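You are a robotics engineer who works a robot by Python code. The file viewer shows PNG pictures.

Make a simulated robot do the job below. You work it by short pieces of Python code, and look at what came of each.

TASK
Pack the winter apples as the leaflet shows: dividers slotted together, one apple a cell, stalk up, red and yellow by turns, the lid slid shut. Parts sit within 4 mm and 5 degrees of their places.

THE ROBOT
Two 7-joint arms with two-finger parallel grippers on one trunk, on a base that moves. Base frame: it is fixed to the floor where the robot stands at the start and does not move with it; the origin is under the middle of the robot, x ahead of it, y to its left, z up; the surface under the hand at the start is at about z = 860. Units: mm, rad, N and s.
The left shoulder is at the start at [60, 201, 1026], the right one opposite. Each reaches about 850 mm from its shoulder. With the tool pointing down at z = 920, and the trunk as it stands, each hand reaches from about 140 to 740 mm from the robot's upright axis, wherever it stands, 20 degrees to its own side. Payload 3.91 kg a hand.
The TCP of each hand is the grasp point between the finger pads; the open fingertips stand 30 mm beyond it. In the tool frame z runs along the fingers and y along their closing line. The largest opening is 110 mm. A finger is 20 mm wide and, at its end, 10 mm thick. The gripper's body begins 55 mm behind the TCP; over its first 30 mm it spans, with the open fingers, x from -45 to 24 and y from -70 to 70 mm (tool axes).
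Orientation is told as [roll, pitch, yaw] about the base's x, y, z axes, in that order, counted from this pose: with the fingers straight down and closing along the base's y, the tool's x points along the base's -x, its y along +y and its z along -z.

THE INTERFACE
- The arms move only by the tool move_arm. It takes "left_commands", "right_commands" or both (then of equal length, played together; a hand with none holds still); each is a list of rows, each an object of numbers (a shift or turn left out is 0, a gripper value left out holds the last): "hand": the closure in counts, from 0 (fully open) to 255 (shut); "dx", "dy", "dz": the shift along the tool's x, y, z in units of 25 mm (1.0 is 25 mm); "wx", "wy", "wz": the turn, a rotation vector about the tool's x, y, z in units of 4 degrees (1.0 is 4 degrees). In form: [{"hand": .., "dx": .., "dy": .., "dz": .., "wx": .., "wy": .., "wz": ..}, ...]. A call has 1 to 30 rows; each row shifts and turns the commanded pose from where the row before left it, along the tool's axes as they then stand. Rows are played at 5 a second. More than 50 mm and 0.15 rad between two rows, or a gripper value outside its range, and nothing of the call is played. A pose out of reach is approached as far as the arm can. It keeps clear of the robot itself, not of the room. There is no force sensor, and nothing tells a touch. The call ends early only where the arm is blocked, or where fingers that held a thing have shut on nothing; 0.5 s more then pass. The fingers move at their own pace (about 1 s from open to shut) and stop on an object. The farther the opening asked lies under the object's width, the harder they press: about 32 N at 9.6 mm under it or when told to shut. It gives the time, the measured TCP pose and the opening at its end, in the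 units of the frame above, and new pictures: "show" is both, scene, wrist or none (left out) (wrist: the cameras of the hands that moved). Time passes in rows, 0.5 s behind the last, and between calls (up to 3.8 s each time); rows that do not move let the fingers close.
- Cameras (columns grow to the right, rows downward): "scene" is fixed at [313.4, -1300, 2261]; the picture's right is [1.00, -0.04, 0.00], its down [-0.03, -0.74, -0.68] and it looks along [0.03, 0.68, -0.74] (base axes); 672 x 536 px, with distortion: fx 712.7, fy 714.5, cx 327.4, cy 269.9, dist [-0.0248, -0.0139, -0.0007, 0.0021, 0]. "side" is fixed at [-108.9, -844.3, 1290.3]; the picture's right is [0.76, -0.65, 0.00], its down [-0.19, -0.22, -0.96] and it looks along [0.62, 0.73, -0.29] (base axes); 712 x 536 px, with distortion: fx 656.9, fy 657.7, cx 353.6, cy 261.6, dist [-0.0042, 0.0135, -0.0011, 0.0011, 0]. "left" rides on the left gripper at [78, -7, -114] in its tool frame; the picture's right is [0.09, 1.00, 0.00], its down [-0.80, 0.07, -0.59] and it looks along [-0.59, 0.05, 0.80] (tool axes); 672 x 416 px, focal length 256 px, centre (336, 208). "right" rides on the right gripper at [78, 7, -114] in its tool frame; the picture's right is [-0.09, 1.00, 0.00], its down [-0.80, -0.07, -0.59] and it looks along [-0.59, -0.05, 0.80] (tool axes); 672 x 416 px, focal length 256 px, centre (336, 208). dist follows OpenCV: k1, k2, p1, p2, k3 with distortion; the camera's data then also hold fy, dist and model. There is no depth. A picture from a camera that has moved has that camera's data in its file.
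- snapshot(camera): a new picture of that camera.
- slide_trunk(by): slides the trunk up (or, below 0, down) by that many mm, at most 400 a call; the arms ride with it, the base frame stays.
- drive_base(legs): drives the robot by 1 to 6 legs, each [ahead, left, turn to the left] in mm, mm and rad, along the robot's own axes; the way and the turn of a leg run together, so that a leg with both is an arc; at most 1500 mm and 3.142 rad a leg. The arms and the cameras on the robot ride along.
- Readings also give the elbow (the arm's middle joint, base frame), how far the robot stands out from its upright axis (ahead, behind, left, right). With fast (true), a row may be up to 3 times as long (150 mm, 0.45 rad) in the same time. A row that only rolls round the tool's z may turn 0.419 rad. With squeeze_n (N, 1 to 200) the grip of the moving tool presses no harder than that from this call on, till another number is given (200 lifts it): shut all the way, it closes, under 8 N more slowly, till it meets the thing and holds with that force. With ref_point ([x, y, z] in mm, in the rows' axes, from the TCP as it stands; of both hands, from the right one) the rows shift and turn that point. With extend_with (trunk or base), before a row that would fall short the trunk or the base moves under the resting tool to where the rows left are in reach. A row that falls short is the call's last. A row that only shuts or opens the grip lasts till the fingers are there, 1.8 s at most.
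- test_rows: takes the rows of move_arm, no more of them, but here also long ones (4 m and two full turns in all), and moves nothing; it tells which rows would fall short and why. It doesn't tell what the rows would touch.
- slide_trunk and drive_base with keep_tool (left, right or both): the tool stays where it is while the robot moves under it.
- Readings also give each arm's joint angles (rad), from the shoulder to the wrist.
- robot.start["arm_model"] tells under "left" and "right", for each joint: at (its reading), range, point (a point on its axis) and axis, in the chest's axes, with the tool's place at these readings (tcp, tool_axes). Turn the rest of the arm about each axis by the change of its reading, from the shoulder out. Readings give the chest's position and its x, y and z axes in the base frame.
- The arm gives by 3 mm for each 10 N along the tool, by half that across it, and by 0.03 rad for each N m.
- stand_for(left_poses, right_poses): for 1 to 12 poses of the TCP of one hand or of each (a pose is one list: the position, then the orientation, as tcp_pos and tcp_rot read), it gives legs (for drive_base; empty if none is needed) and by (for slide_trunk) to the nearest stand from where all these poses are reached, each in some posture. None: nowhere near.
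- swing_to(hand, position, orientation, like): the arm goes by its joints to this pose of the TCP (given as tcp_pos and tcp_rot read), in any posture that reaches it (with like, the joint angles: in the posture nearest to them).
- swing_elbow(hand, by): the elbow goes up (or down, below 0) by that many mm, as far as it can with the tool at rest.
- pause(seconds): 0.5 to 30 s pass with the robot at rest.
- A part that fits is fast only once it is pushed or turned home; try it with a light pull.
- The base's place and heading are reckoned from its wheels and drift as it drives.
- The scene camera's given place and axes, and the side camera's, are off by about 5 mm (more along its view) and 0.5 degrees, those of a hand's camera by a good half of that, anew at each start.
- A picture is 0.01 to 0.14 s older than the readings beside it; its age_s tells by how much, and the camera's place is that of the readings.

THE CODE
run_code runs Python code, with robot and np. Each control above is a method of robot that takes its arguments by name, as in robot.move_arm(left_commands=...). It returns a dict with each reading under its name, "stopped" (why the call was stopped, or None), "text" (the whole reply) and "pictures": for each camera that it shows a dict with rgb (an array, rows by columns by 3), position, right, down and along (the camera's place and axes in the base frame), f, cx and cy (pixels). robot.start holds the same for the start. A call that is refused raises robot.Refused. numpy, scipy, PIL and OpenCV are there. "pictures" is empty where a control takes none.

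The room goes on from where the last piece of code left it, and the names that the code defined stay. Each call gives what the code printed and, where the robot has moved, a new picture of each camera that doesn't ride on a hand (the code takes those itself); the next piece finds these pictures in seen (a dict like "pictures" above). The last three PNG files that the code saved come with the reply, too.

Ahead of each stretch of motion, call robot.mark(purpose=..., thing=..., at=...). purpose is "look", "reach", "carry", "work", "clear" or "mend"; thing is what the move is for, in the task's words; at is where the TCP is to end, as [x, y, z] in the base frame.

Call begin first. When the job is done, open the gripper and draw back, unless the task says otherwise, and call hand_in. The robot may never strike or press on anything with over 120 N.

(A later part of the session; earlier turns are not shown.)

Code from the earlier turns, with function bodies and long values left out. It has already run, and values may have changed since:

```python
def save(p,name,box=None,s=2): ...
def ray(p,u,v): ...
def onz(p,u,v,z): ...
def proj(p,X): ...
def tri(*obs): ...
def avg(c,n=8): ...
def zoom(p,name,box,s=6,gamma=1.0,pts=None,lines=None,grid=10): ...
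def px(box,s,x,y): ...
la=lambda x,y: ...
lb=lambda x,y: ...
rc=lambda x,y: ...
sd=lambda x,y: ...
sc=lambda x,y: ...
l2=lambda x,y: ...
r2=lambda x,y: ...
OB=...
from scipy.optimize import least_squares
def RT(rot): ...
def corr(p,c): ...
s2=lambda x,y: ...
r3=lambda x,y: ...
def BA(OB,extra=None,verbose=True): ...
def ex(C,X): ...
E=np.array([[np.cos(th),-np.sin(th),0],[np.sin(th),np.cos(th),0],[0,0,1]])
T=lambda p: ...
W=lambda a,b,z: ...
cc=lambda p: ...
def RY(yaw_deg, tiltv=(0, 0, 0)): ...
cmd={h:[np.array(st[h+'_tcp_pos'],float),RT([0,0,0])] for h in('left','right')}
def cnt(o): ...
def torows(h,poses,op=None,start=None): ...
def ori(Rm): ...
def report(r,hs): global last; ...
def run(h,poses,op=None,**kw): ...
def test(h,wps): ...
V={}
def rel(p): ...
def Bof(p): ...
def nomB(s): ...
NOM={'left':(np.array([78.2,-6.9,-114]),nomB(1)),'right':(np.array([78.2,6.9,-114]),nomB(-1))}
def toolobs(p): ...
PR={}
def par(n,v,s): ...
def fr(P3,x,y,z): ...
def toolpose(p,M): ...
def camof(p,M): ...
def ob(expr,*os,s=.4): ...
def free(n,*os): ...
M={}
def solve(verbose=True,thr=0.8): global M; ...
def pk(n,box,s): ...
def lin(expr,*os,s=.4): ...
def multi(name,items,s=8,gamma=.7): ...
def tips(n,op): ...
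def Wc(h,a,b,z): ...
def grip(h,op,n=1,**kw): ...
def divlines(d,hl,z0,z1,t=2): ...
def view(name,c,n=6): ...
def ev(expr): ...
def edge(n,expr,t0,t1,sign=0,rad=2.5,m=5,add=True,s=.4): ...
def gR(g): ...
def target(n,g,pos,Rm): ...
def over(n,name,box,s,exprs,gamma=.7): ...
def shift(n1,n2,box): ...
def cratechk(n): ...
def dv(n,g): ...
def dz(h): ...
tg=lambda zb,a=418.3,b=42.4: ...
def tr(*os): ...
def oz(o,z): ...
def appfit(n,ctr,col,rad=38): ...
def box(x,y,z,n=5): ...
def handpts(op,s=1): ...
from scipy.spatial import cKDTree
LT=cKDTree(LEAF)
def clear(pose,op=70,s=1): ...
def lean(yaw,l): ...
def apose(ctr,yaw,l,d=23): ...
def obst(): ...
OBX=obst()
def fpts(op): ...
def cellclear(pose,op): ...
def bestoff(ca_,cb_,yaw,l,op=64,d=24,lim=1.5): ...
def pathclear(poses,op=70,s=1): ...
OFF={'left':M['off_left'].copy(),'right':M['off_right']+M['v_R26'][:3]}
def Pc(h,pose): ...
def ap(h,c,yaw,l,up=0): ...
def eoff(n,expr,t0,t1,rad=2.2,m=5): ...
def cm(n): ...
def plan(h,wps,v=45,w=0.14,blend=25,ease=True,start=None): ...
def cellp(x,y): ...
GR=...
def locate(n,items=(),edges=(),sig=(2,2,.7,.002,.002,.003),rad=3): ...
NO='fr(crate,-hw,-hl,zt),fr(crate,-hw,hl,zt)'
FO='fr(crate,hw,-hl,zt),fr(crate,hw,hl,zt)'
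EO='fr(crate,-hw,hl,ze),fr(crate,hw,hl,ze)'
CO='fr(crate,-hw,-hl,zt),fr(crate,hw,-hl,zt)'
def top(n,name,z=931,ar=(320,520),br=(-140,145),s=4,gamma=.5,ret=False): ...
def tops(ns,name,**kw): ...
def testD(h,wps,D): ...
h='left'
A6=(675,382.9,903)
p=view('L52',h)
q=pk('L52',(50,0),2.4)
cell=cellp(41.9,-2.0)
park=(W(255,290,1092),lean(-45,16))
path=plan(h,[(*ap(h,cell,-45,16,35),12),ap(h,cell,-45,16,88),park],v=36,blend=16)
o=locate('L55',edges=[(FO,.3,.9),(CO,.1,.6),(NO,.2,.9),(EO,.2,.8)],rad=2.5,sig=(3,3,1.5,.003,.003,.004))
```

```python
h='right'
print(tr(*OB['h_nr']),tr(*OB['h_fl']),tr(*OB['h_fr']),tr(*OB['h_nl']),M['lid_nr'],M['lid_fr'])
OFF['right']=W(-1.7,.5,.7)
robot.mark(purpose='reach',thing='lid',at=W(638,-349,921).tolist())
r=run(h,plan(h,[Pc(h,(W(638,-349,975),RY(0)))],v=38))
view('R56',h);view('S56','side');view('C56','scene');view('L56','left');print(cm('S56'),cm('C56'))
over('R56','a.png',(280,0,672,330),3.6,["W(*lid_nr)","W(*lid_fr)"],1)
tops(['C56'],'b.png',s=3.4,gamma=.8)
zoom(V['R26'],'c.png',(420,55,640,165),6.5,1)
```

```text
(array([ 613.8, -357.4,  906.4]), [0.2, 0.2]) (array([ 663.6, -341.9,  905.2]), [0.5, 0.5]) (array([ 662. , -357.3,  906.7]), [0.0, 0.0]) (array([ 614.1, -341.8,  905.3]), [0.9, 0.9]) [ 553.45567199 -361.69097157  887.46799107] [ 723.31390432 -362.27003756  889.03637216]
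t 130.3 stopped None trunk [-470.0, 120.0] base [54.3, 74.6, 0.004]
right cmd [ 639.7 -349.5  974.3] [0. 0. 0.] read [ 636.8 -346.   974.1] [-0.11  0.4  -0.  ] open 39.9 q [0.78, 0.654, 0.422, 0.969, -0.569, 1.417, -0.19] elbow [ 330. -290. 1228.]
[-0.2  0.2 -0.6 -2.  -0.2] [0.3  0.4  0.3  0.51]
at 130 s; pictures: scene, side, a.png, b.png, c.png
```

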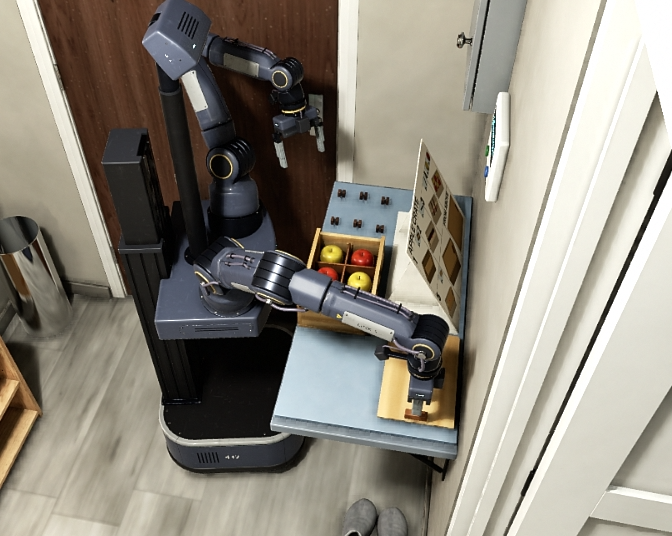

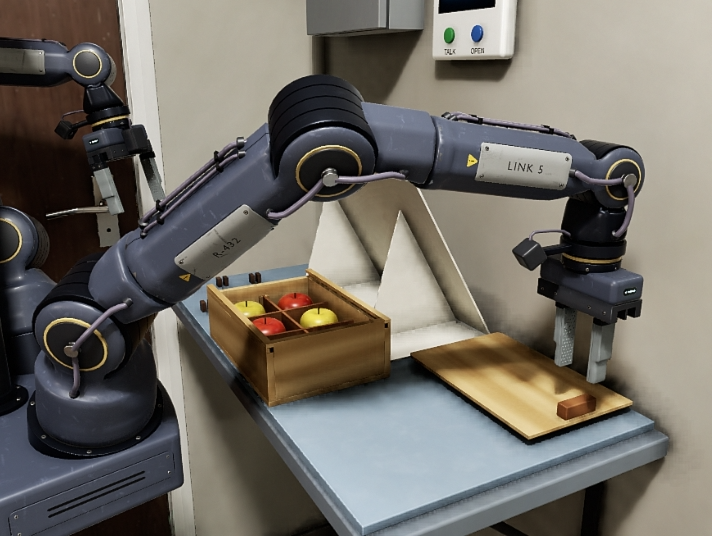

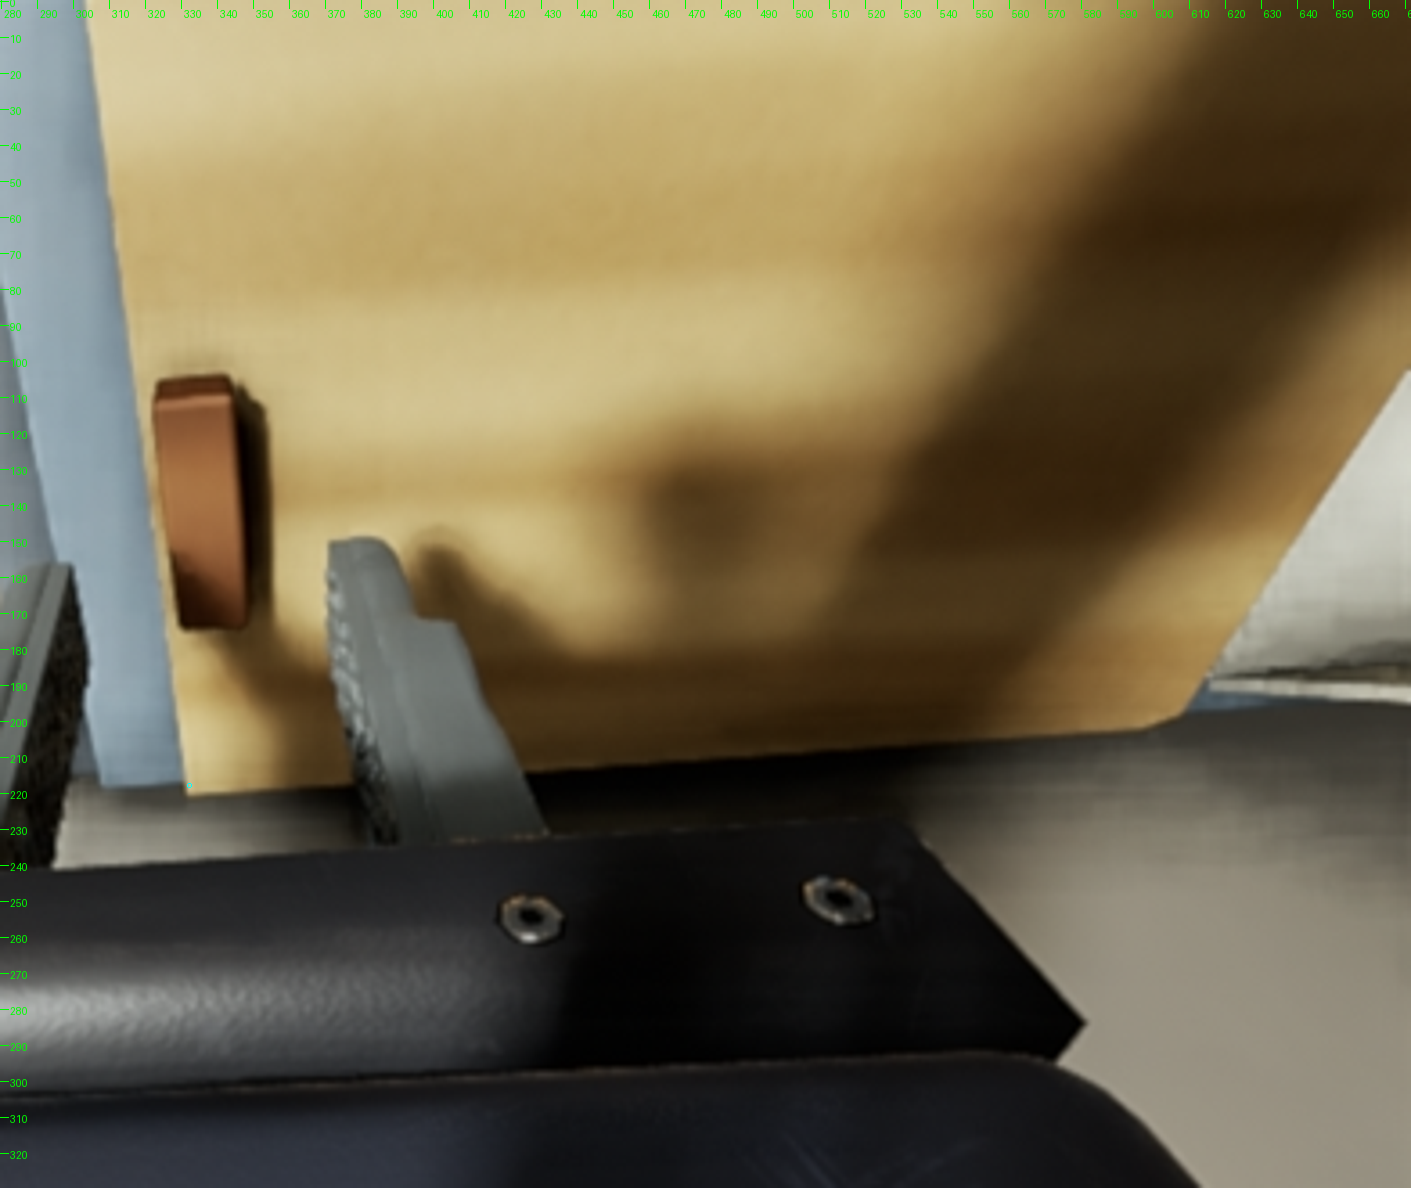

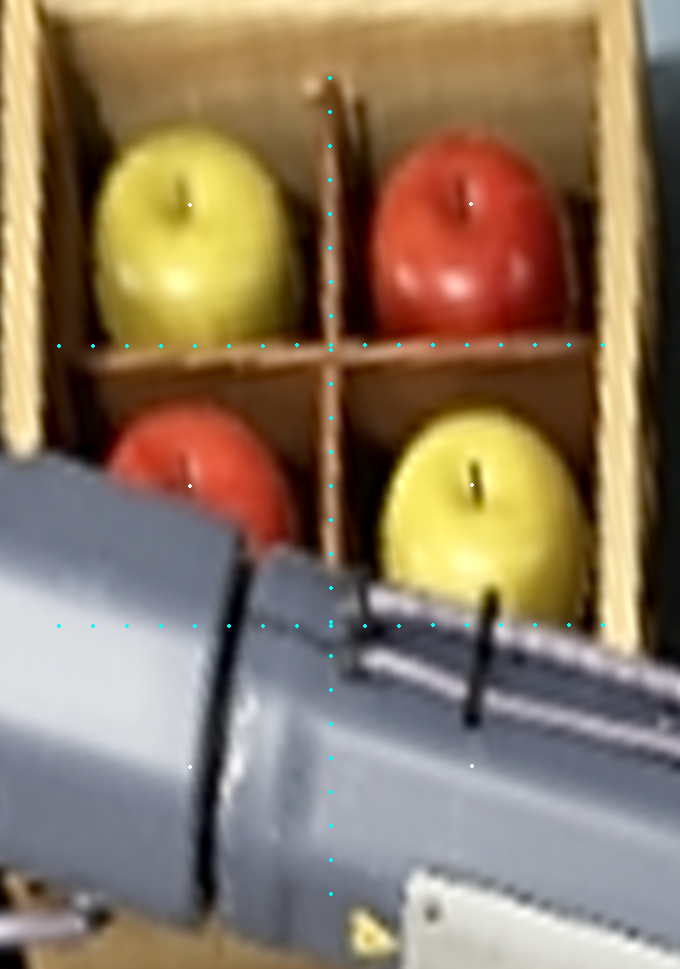

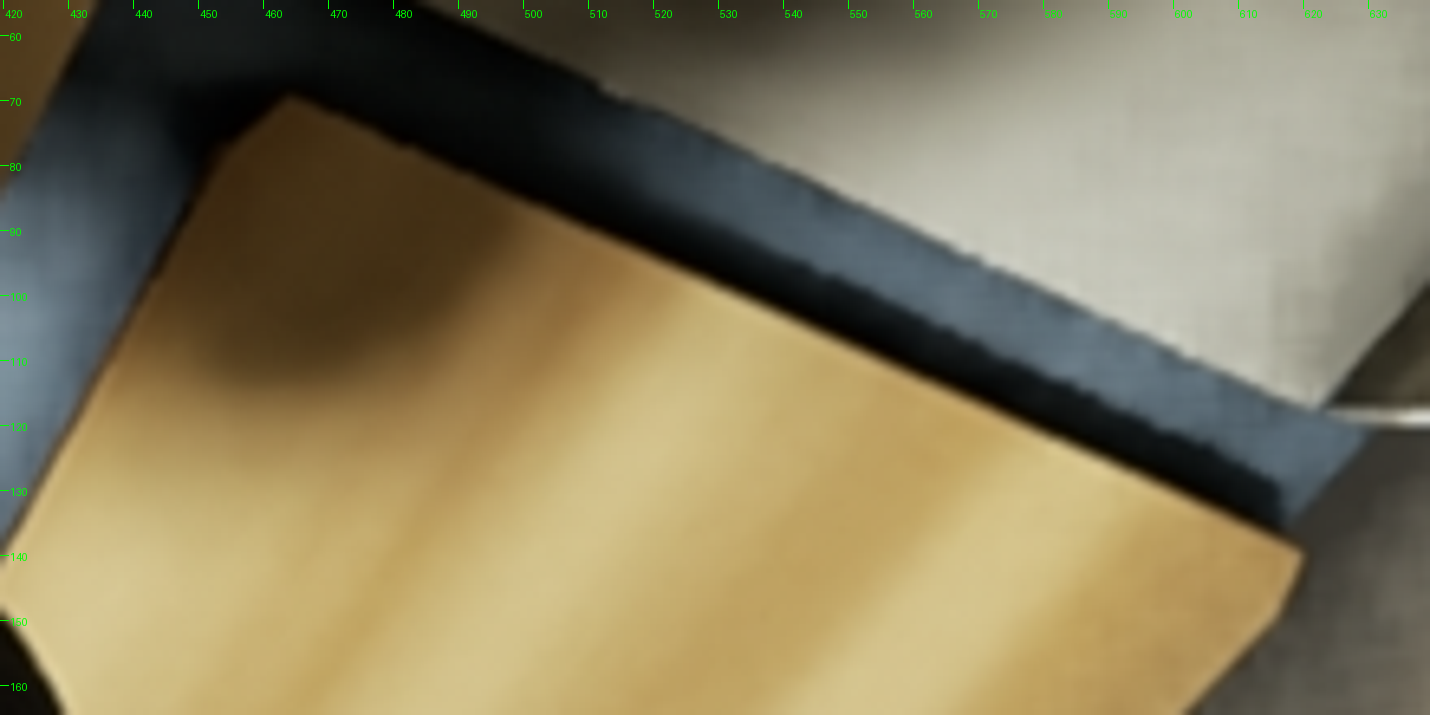

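```python
def fit(params,obs,lins=(),vsig=(1,1,.7,.002,.002,.002),vs={},thr=1.2):
    P_=dict(params);used={o[1][0]['name']:o[1][0] for o in obs};used.update({l[1]:V[l[1]] for l in lins})
    for n,p in used.items():
        if p['cam'] in NOM: P_['v_'+n]=(np.zeros(6),vs.get(n,vsig))
    ks=list(P_);mu=[np.atleast_1d(np.array(P_[k][0],float)) for k in ks];sg=np.concatenate([np.ones(len(m))*P_[k][1] for m,k in zip(mu,ks)]);ix=np.cumsum([0]+[len(m) for m in mu]);mu=np.concatenate(mu)
    def setm(x):
        y=mu+sg*x
        for i,k in enumerate(ks): M[k]=y[ix[i]:ix[i+1]] if ix[i+1]-ix[i]>1 else y[ix[i]]
    def f(x,det=False):
        setm(x);cs={n:camof(p,M) for n,p in used.items()}
        e=[proj(cs[o[0]['name']],ev(ex))[0]-o[1:] for ex,o in obs]
        for ex,n,uv in lins:
            q=proj(cs[n],ev(ex));d=q[1]-q[0];d/=np.linalg.norm(d);e.append((uv-q[0])@[-d[1],d[0]])
        return e if det else np.concatenate([x]+[k/.4 for k in e])
    s=least_squares(f,np.zeros(len(mu)),loss='soft_l1',f_scale=2,max_nfev=30);e=f(s.x,True)
    sd_=np.sqrt(np.diag(np.linalg.inv(s.jac.T@s.jac)))*sg
    for i,k in enumerate(ks):
        v=np.atleast_1d(M[k]).copy();d=sd_[ix[i]:ix[i+1]].copy()
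        if k[:2]=='v_': v=np.r_[T(v[:3]+M['off_'+V[k[2:]]['cam']]),np.degrees(T(v[3:]))];d[3:]*=57.3
        print(k,v.round(2),'+-',d.round(2))
    for k,nm in zip(e,[(ex,o[0]['name']) for ex,o in obs]+[l[:2] for l in lins]):
        if np.abs(k).max()>thr: print('  res',nm,k.round(1))
def EL(n,ex,t0,t1,rad=2.5,m=5):
    uv=eoff(n,ex,t0,t1,rad,m);return [] if uv is None else [(ex,n,uv)]
r56=pk('R56',(280,0),3.6);r26z=pk('R26',(420,55),6.5);r47=pk('R47',(0,0),2);r48=pk('R48',(0,0),2)
LP={'lid':([638.4,-362,0],[5,5,2]),'zL':(888,3),'LW':(85,3),'LL':(255,5),'cx_':(4,3),'cy_':(7,3),'zH':(906,3),'hx':(24,2),'hy0':(5,3),'hy1':(20,3),'LT_':(4.5,1.5)}
LO=[('fr(lid,-LW,0,zL)',o) for o in OB['lid_nr']+[r47(637,312),r48(467,260)]]+[('fr(lid,LW,0,zL)',o) for o in OB['lid_fr']+[r56(187,796)]]
LO+=[('fr(lid,LW,LL-cy_,zL)',r56(1140,730)),('fr(lid,LW-cx_,LL,zL)',r56(1184,714)),('fr(lid,LW,LL-cy_,zL)',r26z(1279,614)),('fr(lid,LW-cx_,LL,zL)',r26z(1307,551)),('fr(lid,-LW+cx_,LL,zL)',r26z(290,93)),('fr(lid,-LW,LL-cy_,zL)',r26z(226,150))]
LO+=[('fr(lid,-hx,hy0,zH)',o) for o in OB['h_nr']+[r56(153,399)]]+[('fr(lid,hx,hy0,zH)',o) for o in OB['h_fr']+[r56(180,630),r47(663,472)]]+[('fr(lid,hx,hy1,zH)',o) for o in OB['h_fl']+[r56(247,627),r47(685,471)]]+[('fr(lid,-hx,hy1,zH)',o) for o in OB['h_nl']+[r56(235,393)]]
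LO+=[('fr(lid,-hx,hy0,zL)',r56(157,380)),('fr(lid,-hx,hy0,zL)',s2(882,550)),('fr(lid,-LW,0,zL-LT_)',s2(694,650)),('fr(lid,LW,0,zL-LT_)',s2(1212,472))]
fit(LP,LO)
LLn=EL('R56','fr(lid,-LW,0,zL),fr(lid,LW,0,zL)',.1,.95,m=7)+EL('R56','fr(lid,LW,0,zL),fr(lid,LW,LL,zL)',.4,.93)+EL('R48','fr(lid,-LW,0,zL),fr(lid,-LW,LL,zL)',.05,.93,rad=1.5)+EL('R26','fr(lid,-LW,LL,zL),fr(lid,LW,LL,zL)',.1,.9)+EL('R48','fr(lid,-LW,LL,zL),fr(lid,LW,LL,zL)',.1,.8)
fit(LP,LO,LLn)
hole=lambda n,sx,y:["[fr(crate,%d*(hw-x),%s,z) for x in(5,10) for z in(ze,ze+7)]"%(sx,y)]
multi('a.png',[(camof(V['R47'],M),(590,88,630,122),ev(hole(0,1,'-hl')[0])),(camof(V['S56'],M),(255,332,289,366),ev(hole(0,-1,'-hl')[0])),(camof(V['L47'],M),(35,55,75,95),ev(hole(0,-1,'hl')[0]))],12,.8)
```

```text
lid [ 638.82 -361.9    -0.16] +- [0.37 0.34 0.08]
zL [888.93] +- [0.41]
LW [85.03] +- [0.22]
LL [255.93] +- [0.78]
cx_ [4.22] +- [0.29]
cy_ [8.05] +- [0.25]
zH [905.89] +- [0.35]
hx [24.46] +- [0.17]
hy0 [4.77] +- [0.29]
hy1 [19.74] +- [0.31]
LT_ [4.97] +- [0.52]
v_L0 [-0.48  0.04  0.78 -0.05  0.02  0.07] +- [0.87 0.92 0.66 0.08 0.1  0.09]
v_R0 [-0.94 -0.36  0.44  0.01 -0.01 -0.01] +- [0.78 0.7  0.66 0.1  0.09 0.1 ]
v_R47 [-1.71 -0.17  0.97 -0.   -0.04  0.06] +- [0.64 0.54 0.66 0.11 0.11 0.11]
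v_R48 [-1.48 -0.19  0.42  0.01  0.   -0.  ] +- [0.57 0.65 0.67 0.11 0.11 0.11]
v_R56 [-2.79  0.18 -0.57  0.08  0.08  0.04] +- [0.5  0.38 0.68 0.11 0.12 0.09]
v_R26 [-1.3  -0.94  0.74 -0.   -0.04 -0.02] +- [0.62 0.79 0.6  0.11 0.1  0.09]
lid [ 638.84 -361.89   -0.15] +- [0.37 0.32 0.07]
zL [888.9] +- [0.4]
LW [84.99] +- [0.21]
LL [255.75] +- [0.57]
cx_ [4.17] +- [0.28]
cy_ [7.94] +- [0.21]
zH [905.89] +- [0.35]
hx [24.44] +- [0.17]
hy0 [4.78] +- [0.18]
hy1 [19.74] +- [0.24]
LT_ [4.95] +- [0.51]
v_L0 [-0.48  0.05  0.78 -0.05  0.02  0.07] +- [0.88 0.91 0.66 0.08 0.1  0.09]
v_R0 [-0.93 -0.36  0.44  0.01 -0.01 -0.  ] +- [0.78 0.7  0.66 0.1  0.09 0.1 ]
v_R47 [-1.69 -0.16  0.96 -0.   -0.04  0.06] +- [0.64 0.54 0.66 0.11 0.11 0.11]
v_R48 [-1.77 -0.05  0.5   0.02  0.02 -0.01] +- [0.49 0.57 0.57 0.11 0.11 0.09]
v_R56 [-2.71  0.16 -0.7   0.1   0.08  0.04] +- [0.47 0.35 0.59 0.11 0.11 0.08]
v_R26 [-1.32 -0.98  0.71 -0.01 -0.03 -0.03] +- [0.59 0.66 0.59 0.11 0.1  0.08]
at 130 s; pictures: a.png
```

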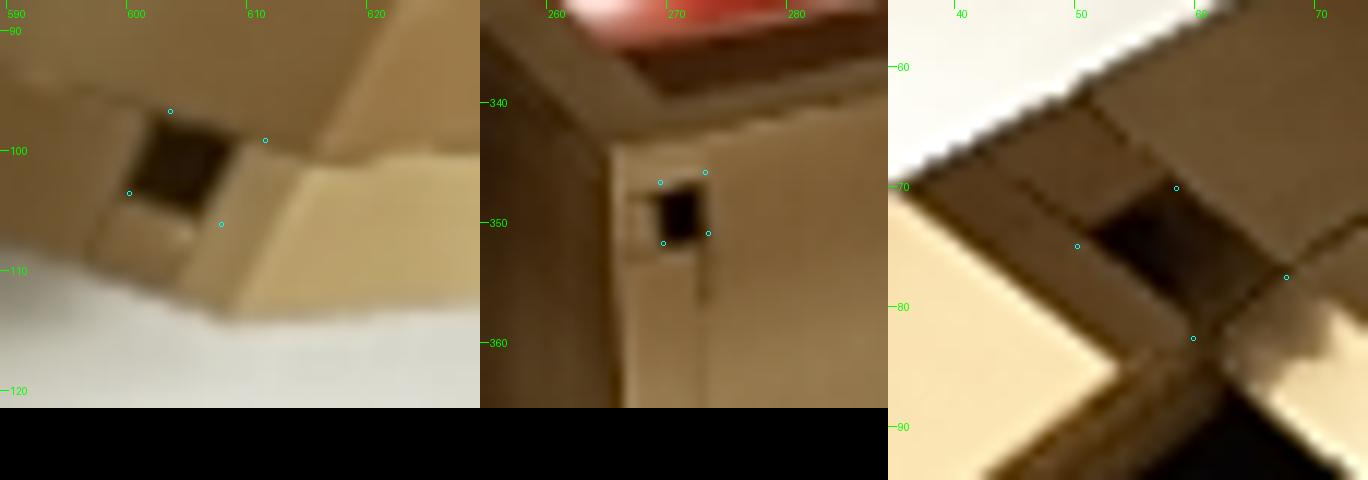

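```python
OFF['right']=M['off_right']+M['v_R56'][:3]
hp=fr(M['lid'],0,(M['hy0']+M['hy1'])/2,M['zL']+31.5);Rl=RY(M['lid'][2])
r=run(h,plan(h,[Pc(h,(hp,Rl))],v=20),op=32)
view('R57',h,3)
grip(h,0,squeeze_n=200)
view('R58',h);view('S58','side')
LEX=["[fr(lid,x,y,zL) for x,y in ((-LW,0),(LW,0),(LW,LL-cy_),(LW-cx_,LL),(-LW,LL-cy_),(-LW+cx_,LL))]","[fr(lid,x,y,zH) for x in(-hx,hx) for y in(hy0,hy1)]"]
over('R57','a.png',(250,0,672,330),3,LEX,1);over('R58','b.png',(250,0,672,330),3,LEX,1);over('S58','c.png',(390,310,680,460),5,LEX,.8)
```

```text
t 131.8 stopped None trunk [-470.0, 120.0] base [54.3, 74.6, 0.004]
right cmd [ 641.6 -349.8  921.1] [-0.15  0.    0.  ] read [ 640.2 -347.8  920.6] [-0.06  0.29  0.17] open 32.1 q [0.813, 0.724, 0.429, 1.021, -0.606, 1.307, -0.164] elbow [ 342. -300. 1206.]
t 132.6 stopped None trunk [-470.0, 120.0] base [54.3, 74.6, 0.004]
right cmd [ 641.6 -349.8  921.1] [-0.15  0.    0.  ] read [ 640.  -347.5  921.1] [ 0.    0.34 -0.23] open 15.2 q [0.819, 0.719, 0.431, 1.028, -0.6, 1.3, -0.166] elbow [ 341. -297. 1210.]
at 133 s; pictures: scene, side, a.png, b.png, c.png
```

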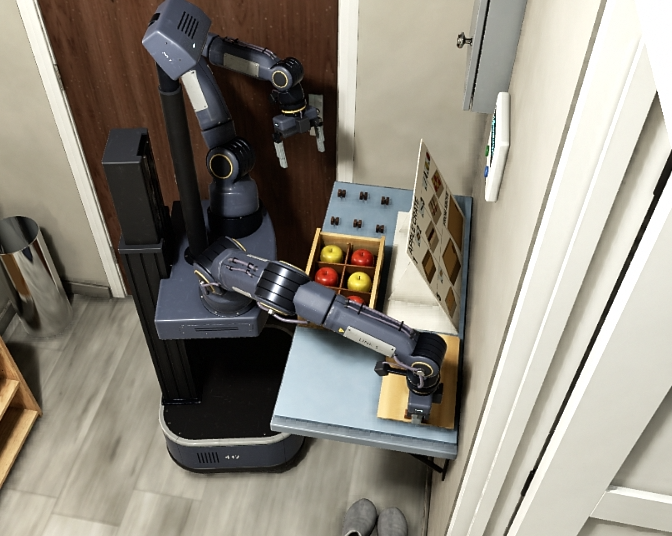

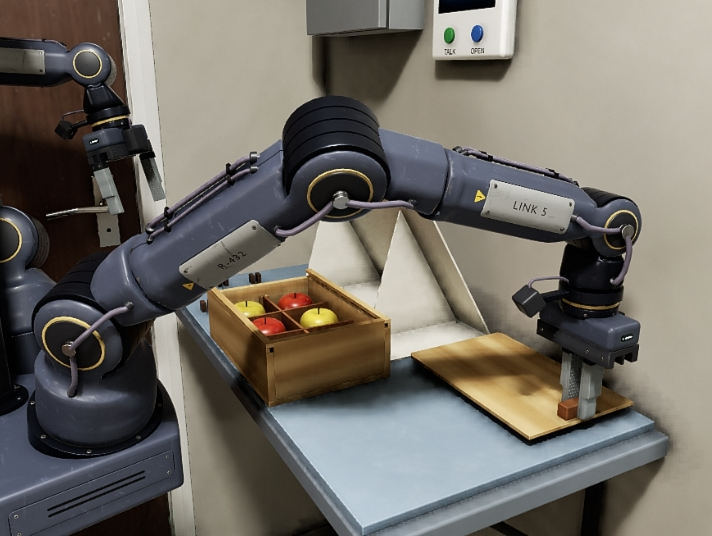

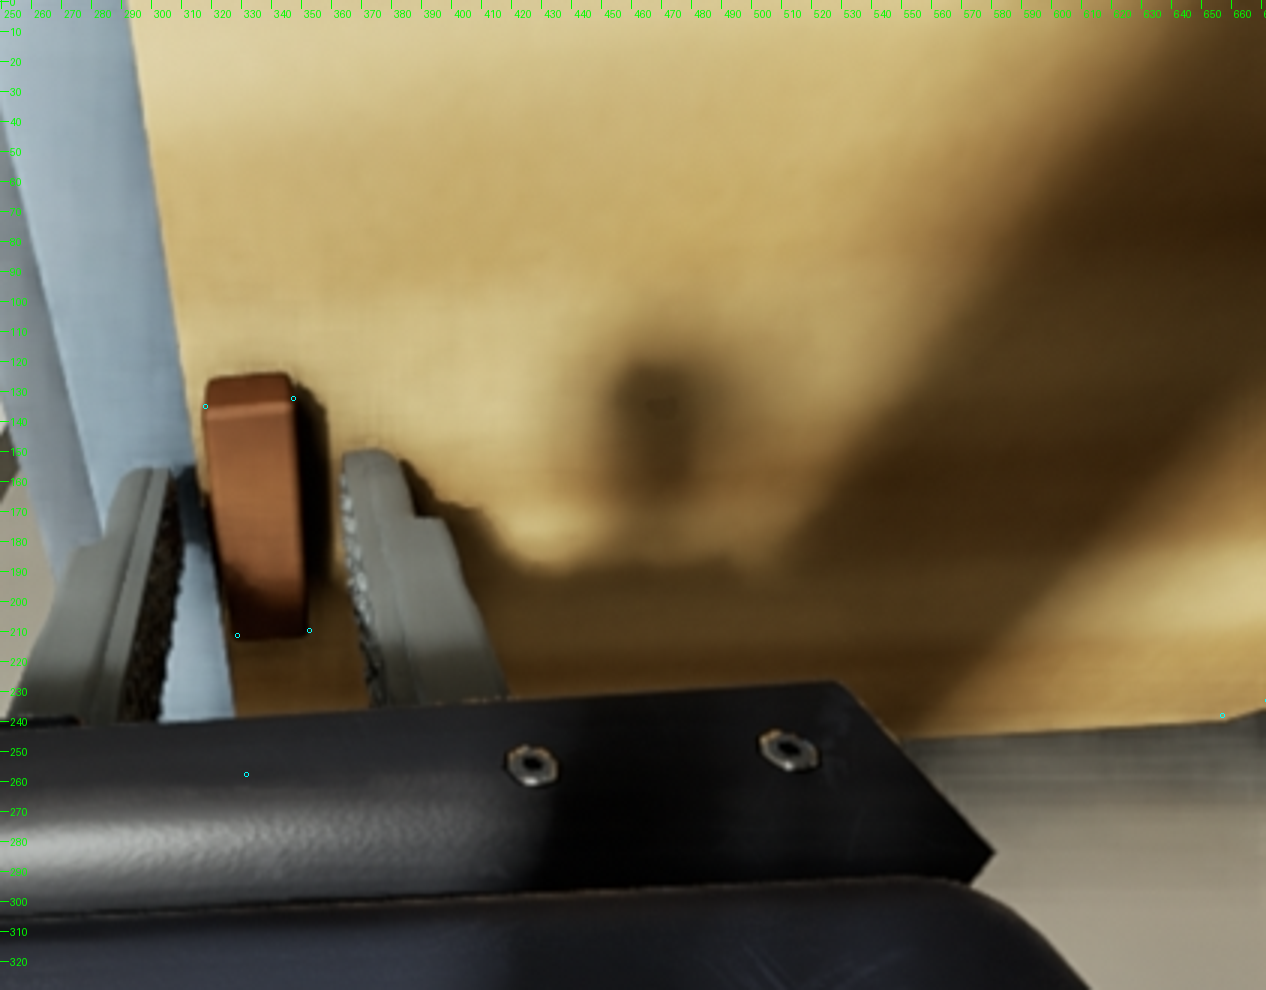

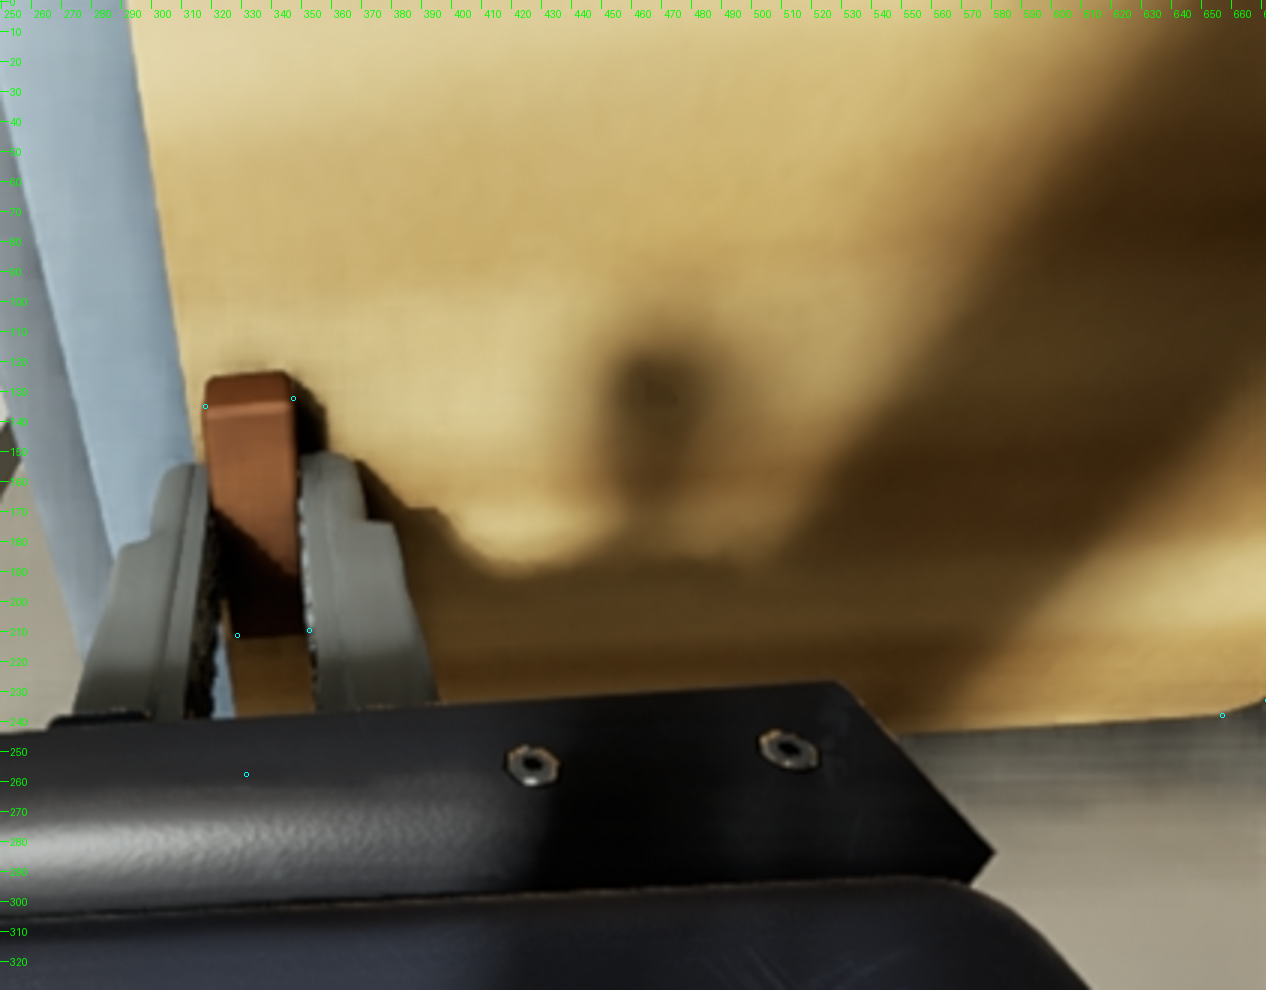

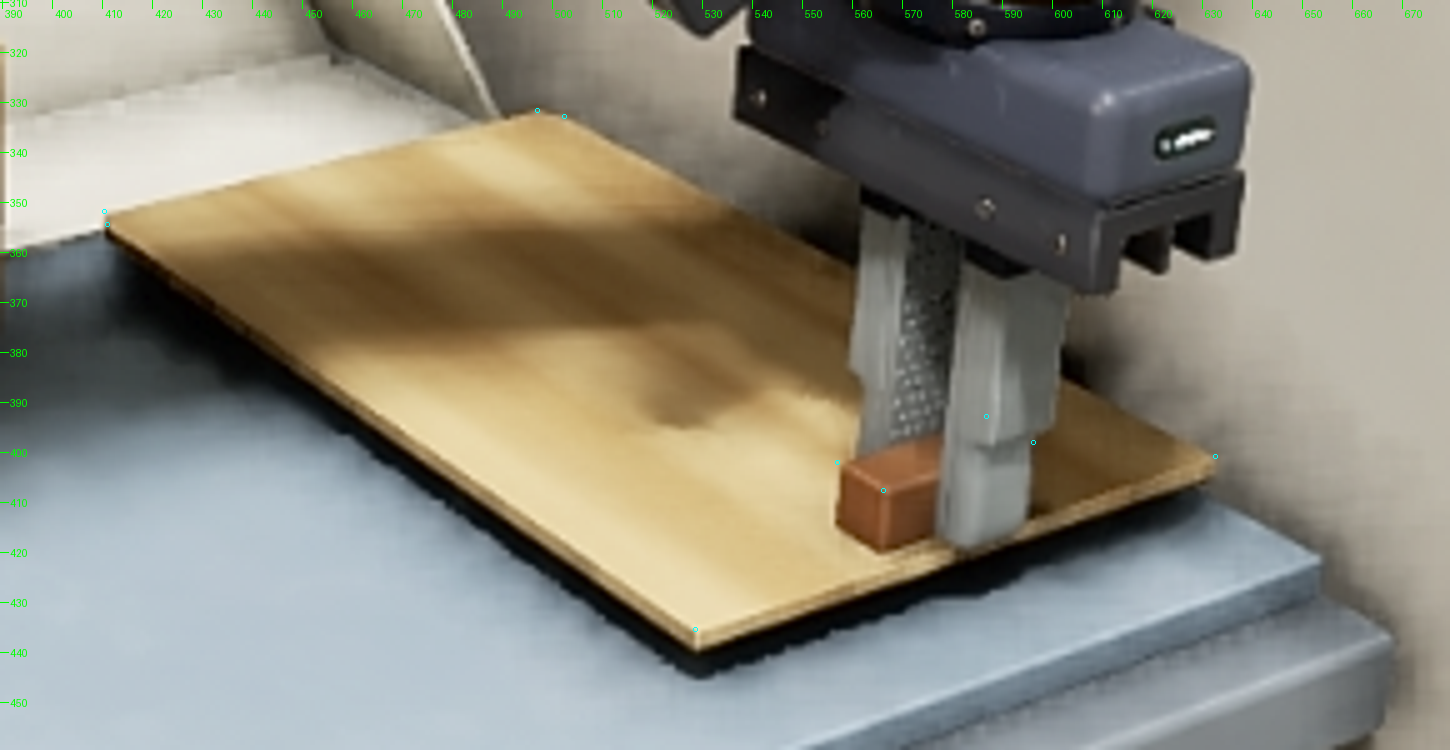

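```python
robot.mark(purpose='carry',thing='lid',at=W(417,385,985).tolist())
c0=T(cmd[h][0])
lidpts=box((-85,85),(-12,244),(31,37),9)
def lidclear(pose):
    q=(E@(pose[0]+lidpts@pose[1].T).T).T
    d=np.maximum(OBX[None,:,:,0]-q[:,None],q[:,None]-OBX[None,:,:,1]).max(2).min()
    sh=min(np.hypot(q[:,0]-a_,q[:,1]-b_).min()-90 for a_,b_ in((139,-90),(52,285)))
    return [round(LT.query(q)[0].min()),round(d),round(sh),round(q[:,2].min())]
path=plan(h,[(W(c0[0]-2,c0[1]-2,945),Rl,18),(W(625,-358,1022),Rl),(W(450,-300,1032),RY(8))],v=32,blend=18);print([lidclear(k) for k in path])
r=run(h,path)
view('R59',h);view('S59','side');view('C59','scene')
# lid frame in the tool: x = tool x, y = along the lid, z down from its top face
par('gL',[0,-12.3,31.5,0,0,0],[1,.5,1,1.5,1,.5]);M['gL']=PR['gL'][0].copy()
def HX(n): return ["[hd('%s',gL,x,y,0) for x,y in ((-LW,0),(LW,0),(LW,LL-cy_),(LW-cx_,LL),(-LW,LL-cy_),(-LW+cx_,LL))]"%n,"[hd('%s',gL,x,y,zL-zH) for x in(-hx,hx) for y in(hy0,hy1)]"%n]
over('R59','b.png',(250,0,672,330),3,HX('R59'),1);over('S59','c.png',(240,240,560,380),4.5,HX('R59'),.8)
```

```text
[[12, 47, 328, 891], [13, 45, 327, 904], [16, 41, 323, 928], [17, 36, 317, 958], [17, 25, 307, 982], [7, 27, 275, 987], [11, 28, 240, 988], [40, 30, 206, 990], [58, 32, 171, 992], [56, 33, 137, 993], [65, 34, 115, 994], [73, 35, 104, 995]]
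t 135.5 stopped None trunk [-470.0, 120.0] base [54.3, 74.6, 0.004]
right cmd [ 450. -300. 1032.] [8. 0. 0.] read [ 446.7 -297.2 1031.7] [ 7.68  0.25 -0.14] open 15.2 q [1.023, 0.0, 0.422, 1.731, -0.3, 1.222, -0.44] elbow [ 165. -210. 1342.]
at 135 s; pictures: scene, side, b.png, c.png
```

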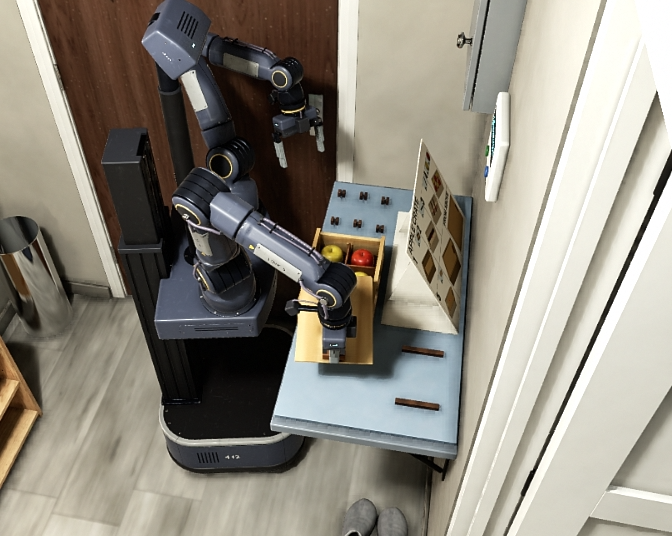

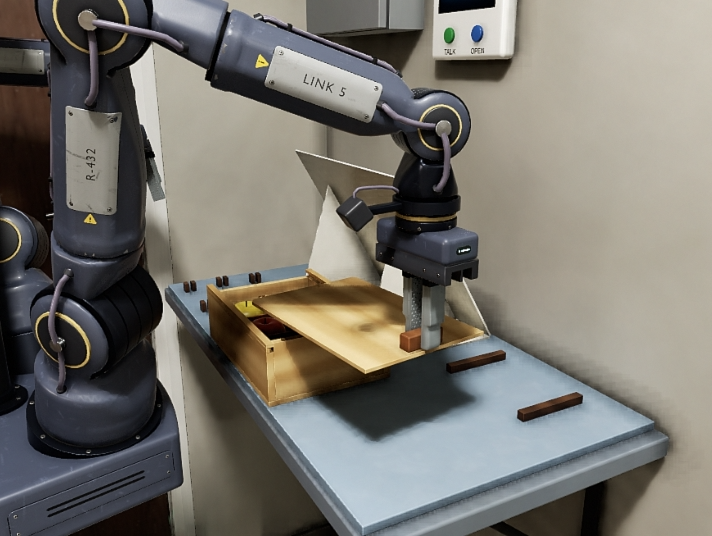

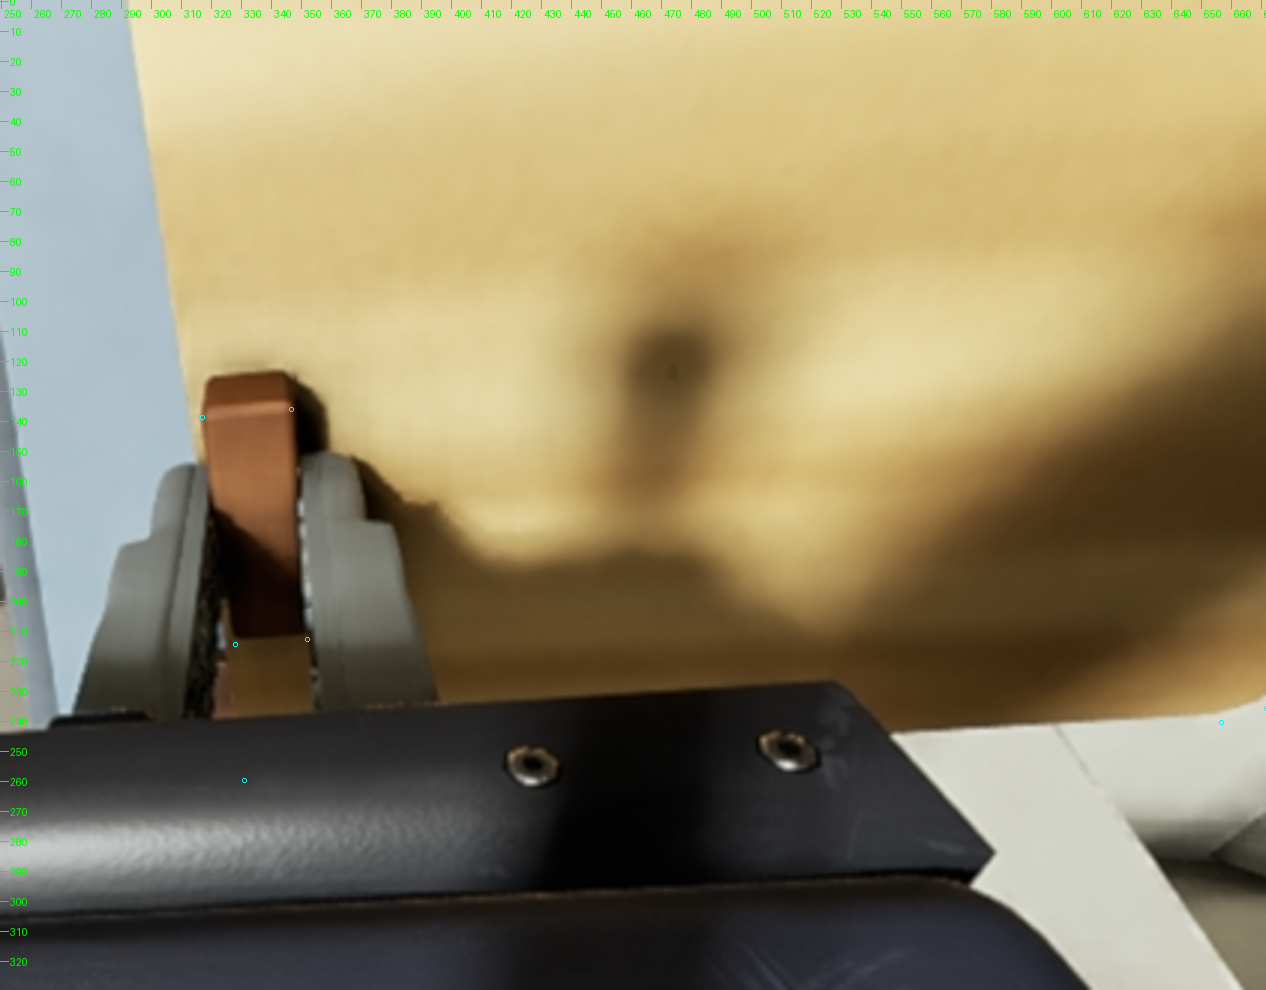

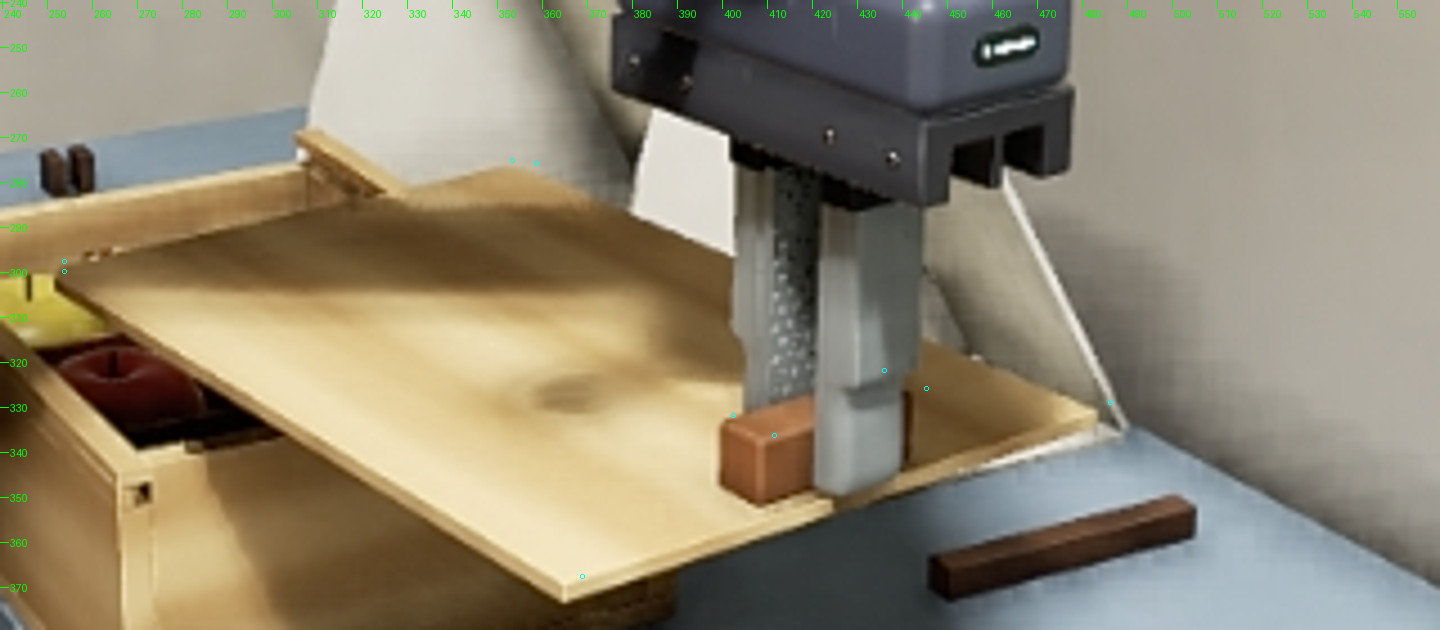

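```python
print('leaflet',shift('S0','S59',(290,143,320,170)))
path=plan(h,[(W(455,-130,1036),RY(18)),(W(462,60,1036),RY(62)),(W(458,230,1036),RY(125)),(W(425,385,1034),RY(174)),(W(419,398,1020),RY(180)),(W(419,393,987),RY(180),25)],v=42,w=.145,blend=20)
print(len(path),[lidclear(k) for k in path]);print(pathclear(path,15,-1))
lq=(E@(cmd['left'][0]+handpts(110)@cmd['left'][1].T).T).T;LQ=cKDTree(lq)
print('hand-hand',[round(LQ.query((E@(k[0]+np.vstack([handpts(15,-1),lidpts])@k[1].T).T).T)[0].min()) for k in path])
test(h,path[:30])
```

```text
leaflet [-0.05 -0.01]
27 [[69, 35, 103, 995], [70, 36, 101, 996], [69, 37, 103, 997], [64, 38, 107, 998], [57, 39, 112, 999], [49, 39, 107, 999], [32, 39, 106, 999], [55, 39, 105, 999], [86, 39, 107, 999], [106, 39, 109, 999], [111, 39, 100, 999], [97, 39, 86, 999], [92, 39, 75, 999], [96, 39, 69, 999], [104, 39, 69, 999], [105, 39, 76, 999], [97, 39, 91, 999], [82, 39, 112, 999], [60, 39, 124, 999], [44, 38, 137, 998], [56, 38, 151, 998], [68, 38, 164, 998], [72, 37, 176, 997], [66, 33, 187, 993], [53, 17, 192, 974], [49, 15, 192, 958], [46, 14, 192, 950]]
{'leaf': 29, 'back': 196, 'left': 119}
hand-hand [313, 284, 249, 214, 182, 162, 140, 118, 98, 80, 69, 62, 60, 62, 66, 71, 75, 80, 83, 76, 71, 67, 66, 70, 77, 76, 76]
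every row is in reach
at 135 s; pictures: scene, side
```

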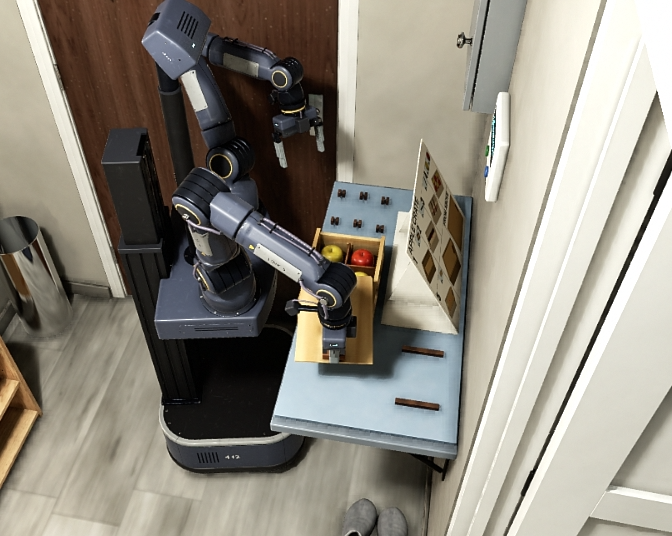

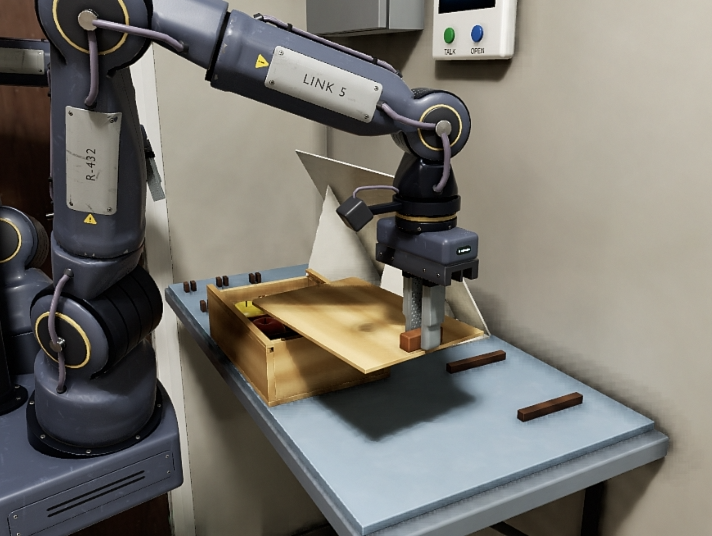

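```python
r=run(h,path)
view('R60',h,10);view('S60','side',10);view('C60','scene',10);view('L60','left',10)
GX=["[fr(crate,s*(hw-x),hl,z) for s in(-1,1) for x in(5,10) for z in(ze,ze+6.5)]","[fr(crate,s*hw,hl,z) for s in(-1,1) for z in(z0,zt)]"]
over('L60','a.png',(270,140,450,250),8,HX('R60')+GX,.8);over('S60','b.png',(165,230,345,320),8,HX('R60')+GX,.8);over('C60','c.png',(290,170,410,340),7,HX('R60')+GX,.8)
```

```text
t 142.1 stopped None trunk [-470.0, 120.0] base [54.3, 74.6, 0.004]
right cmd [419. 393. 987.] [180.   0.   0.] read [416.9 396.7 988.1] [179.85   0.11   0.11] open 15.2 q [-0.517, 1.319, 1.035, 0.878, -1.127, 1.679, -1.651] elbow [ 386.   85. 1161.]
at 142 s; pictures: scene, side, a.png, b.png, c.png
```

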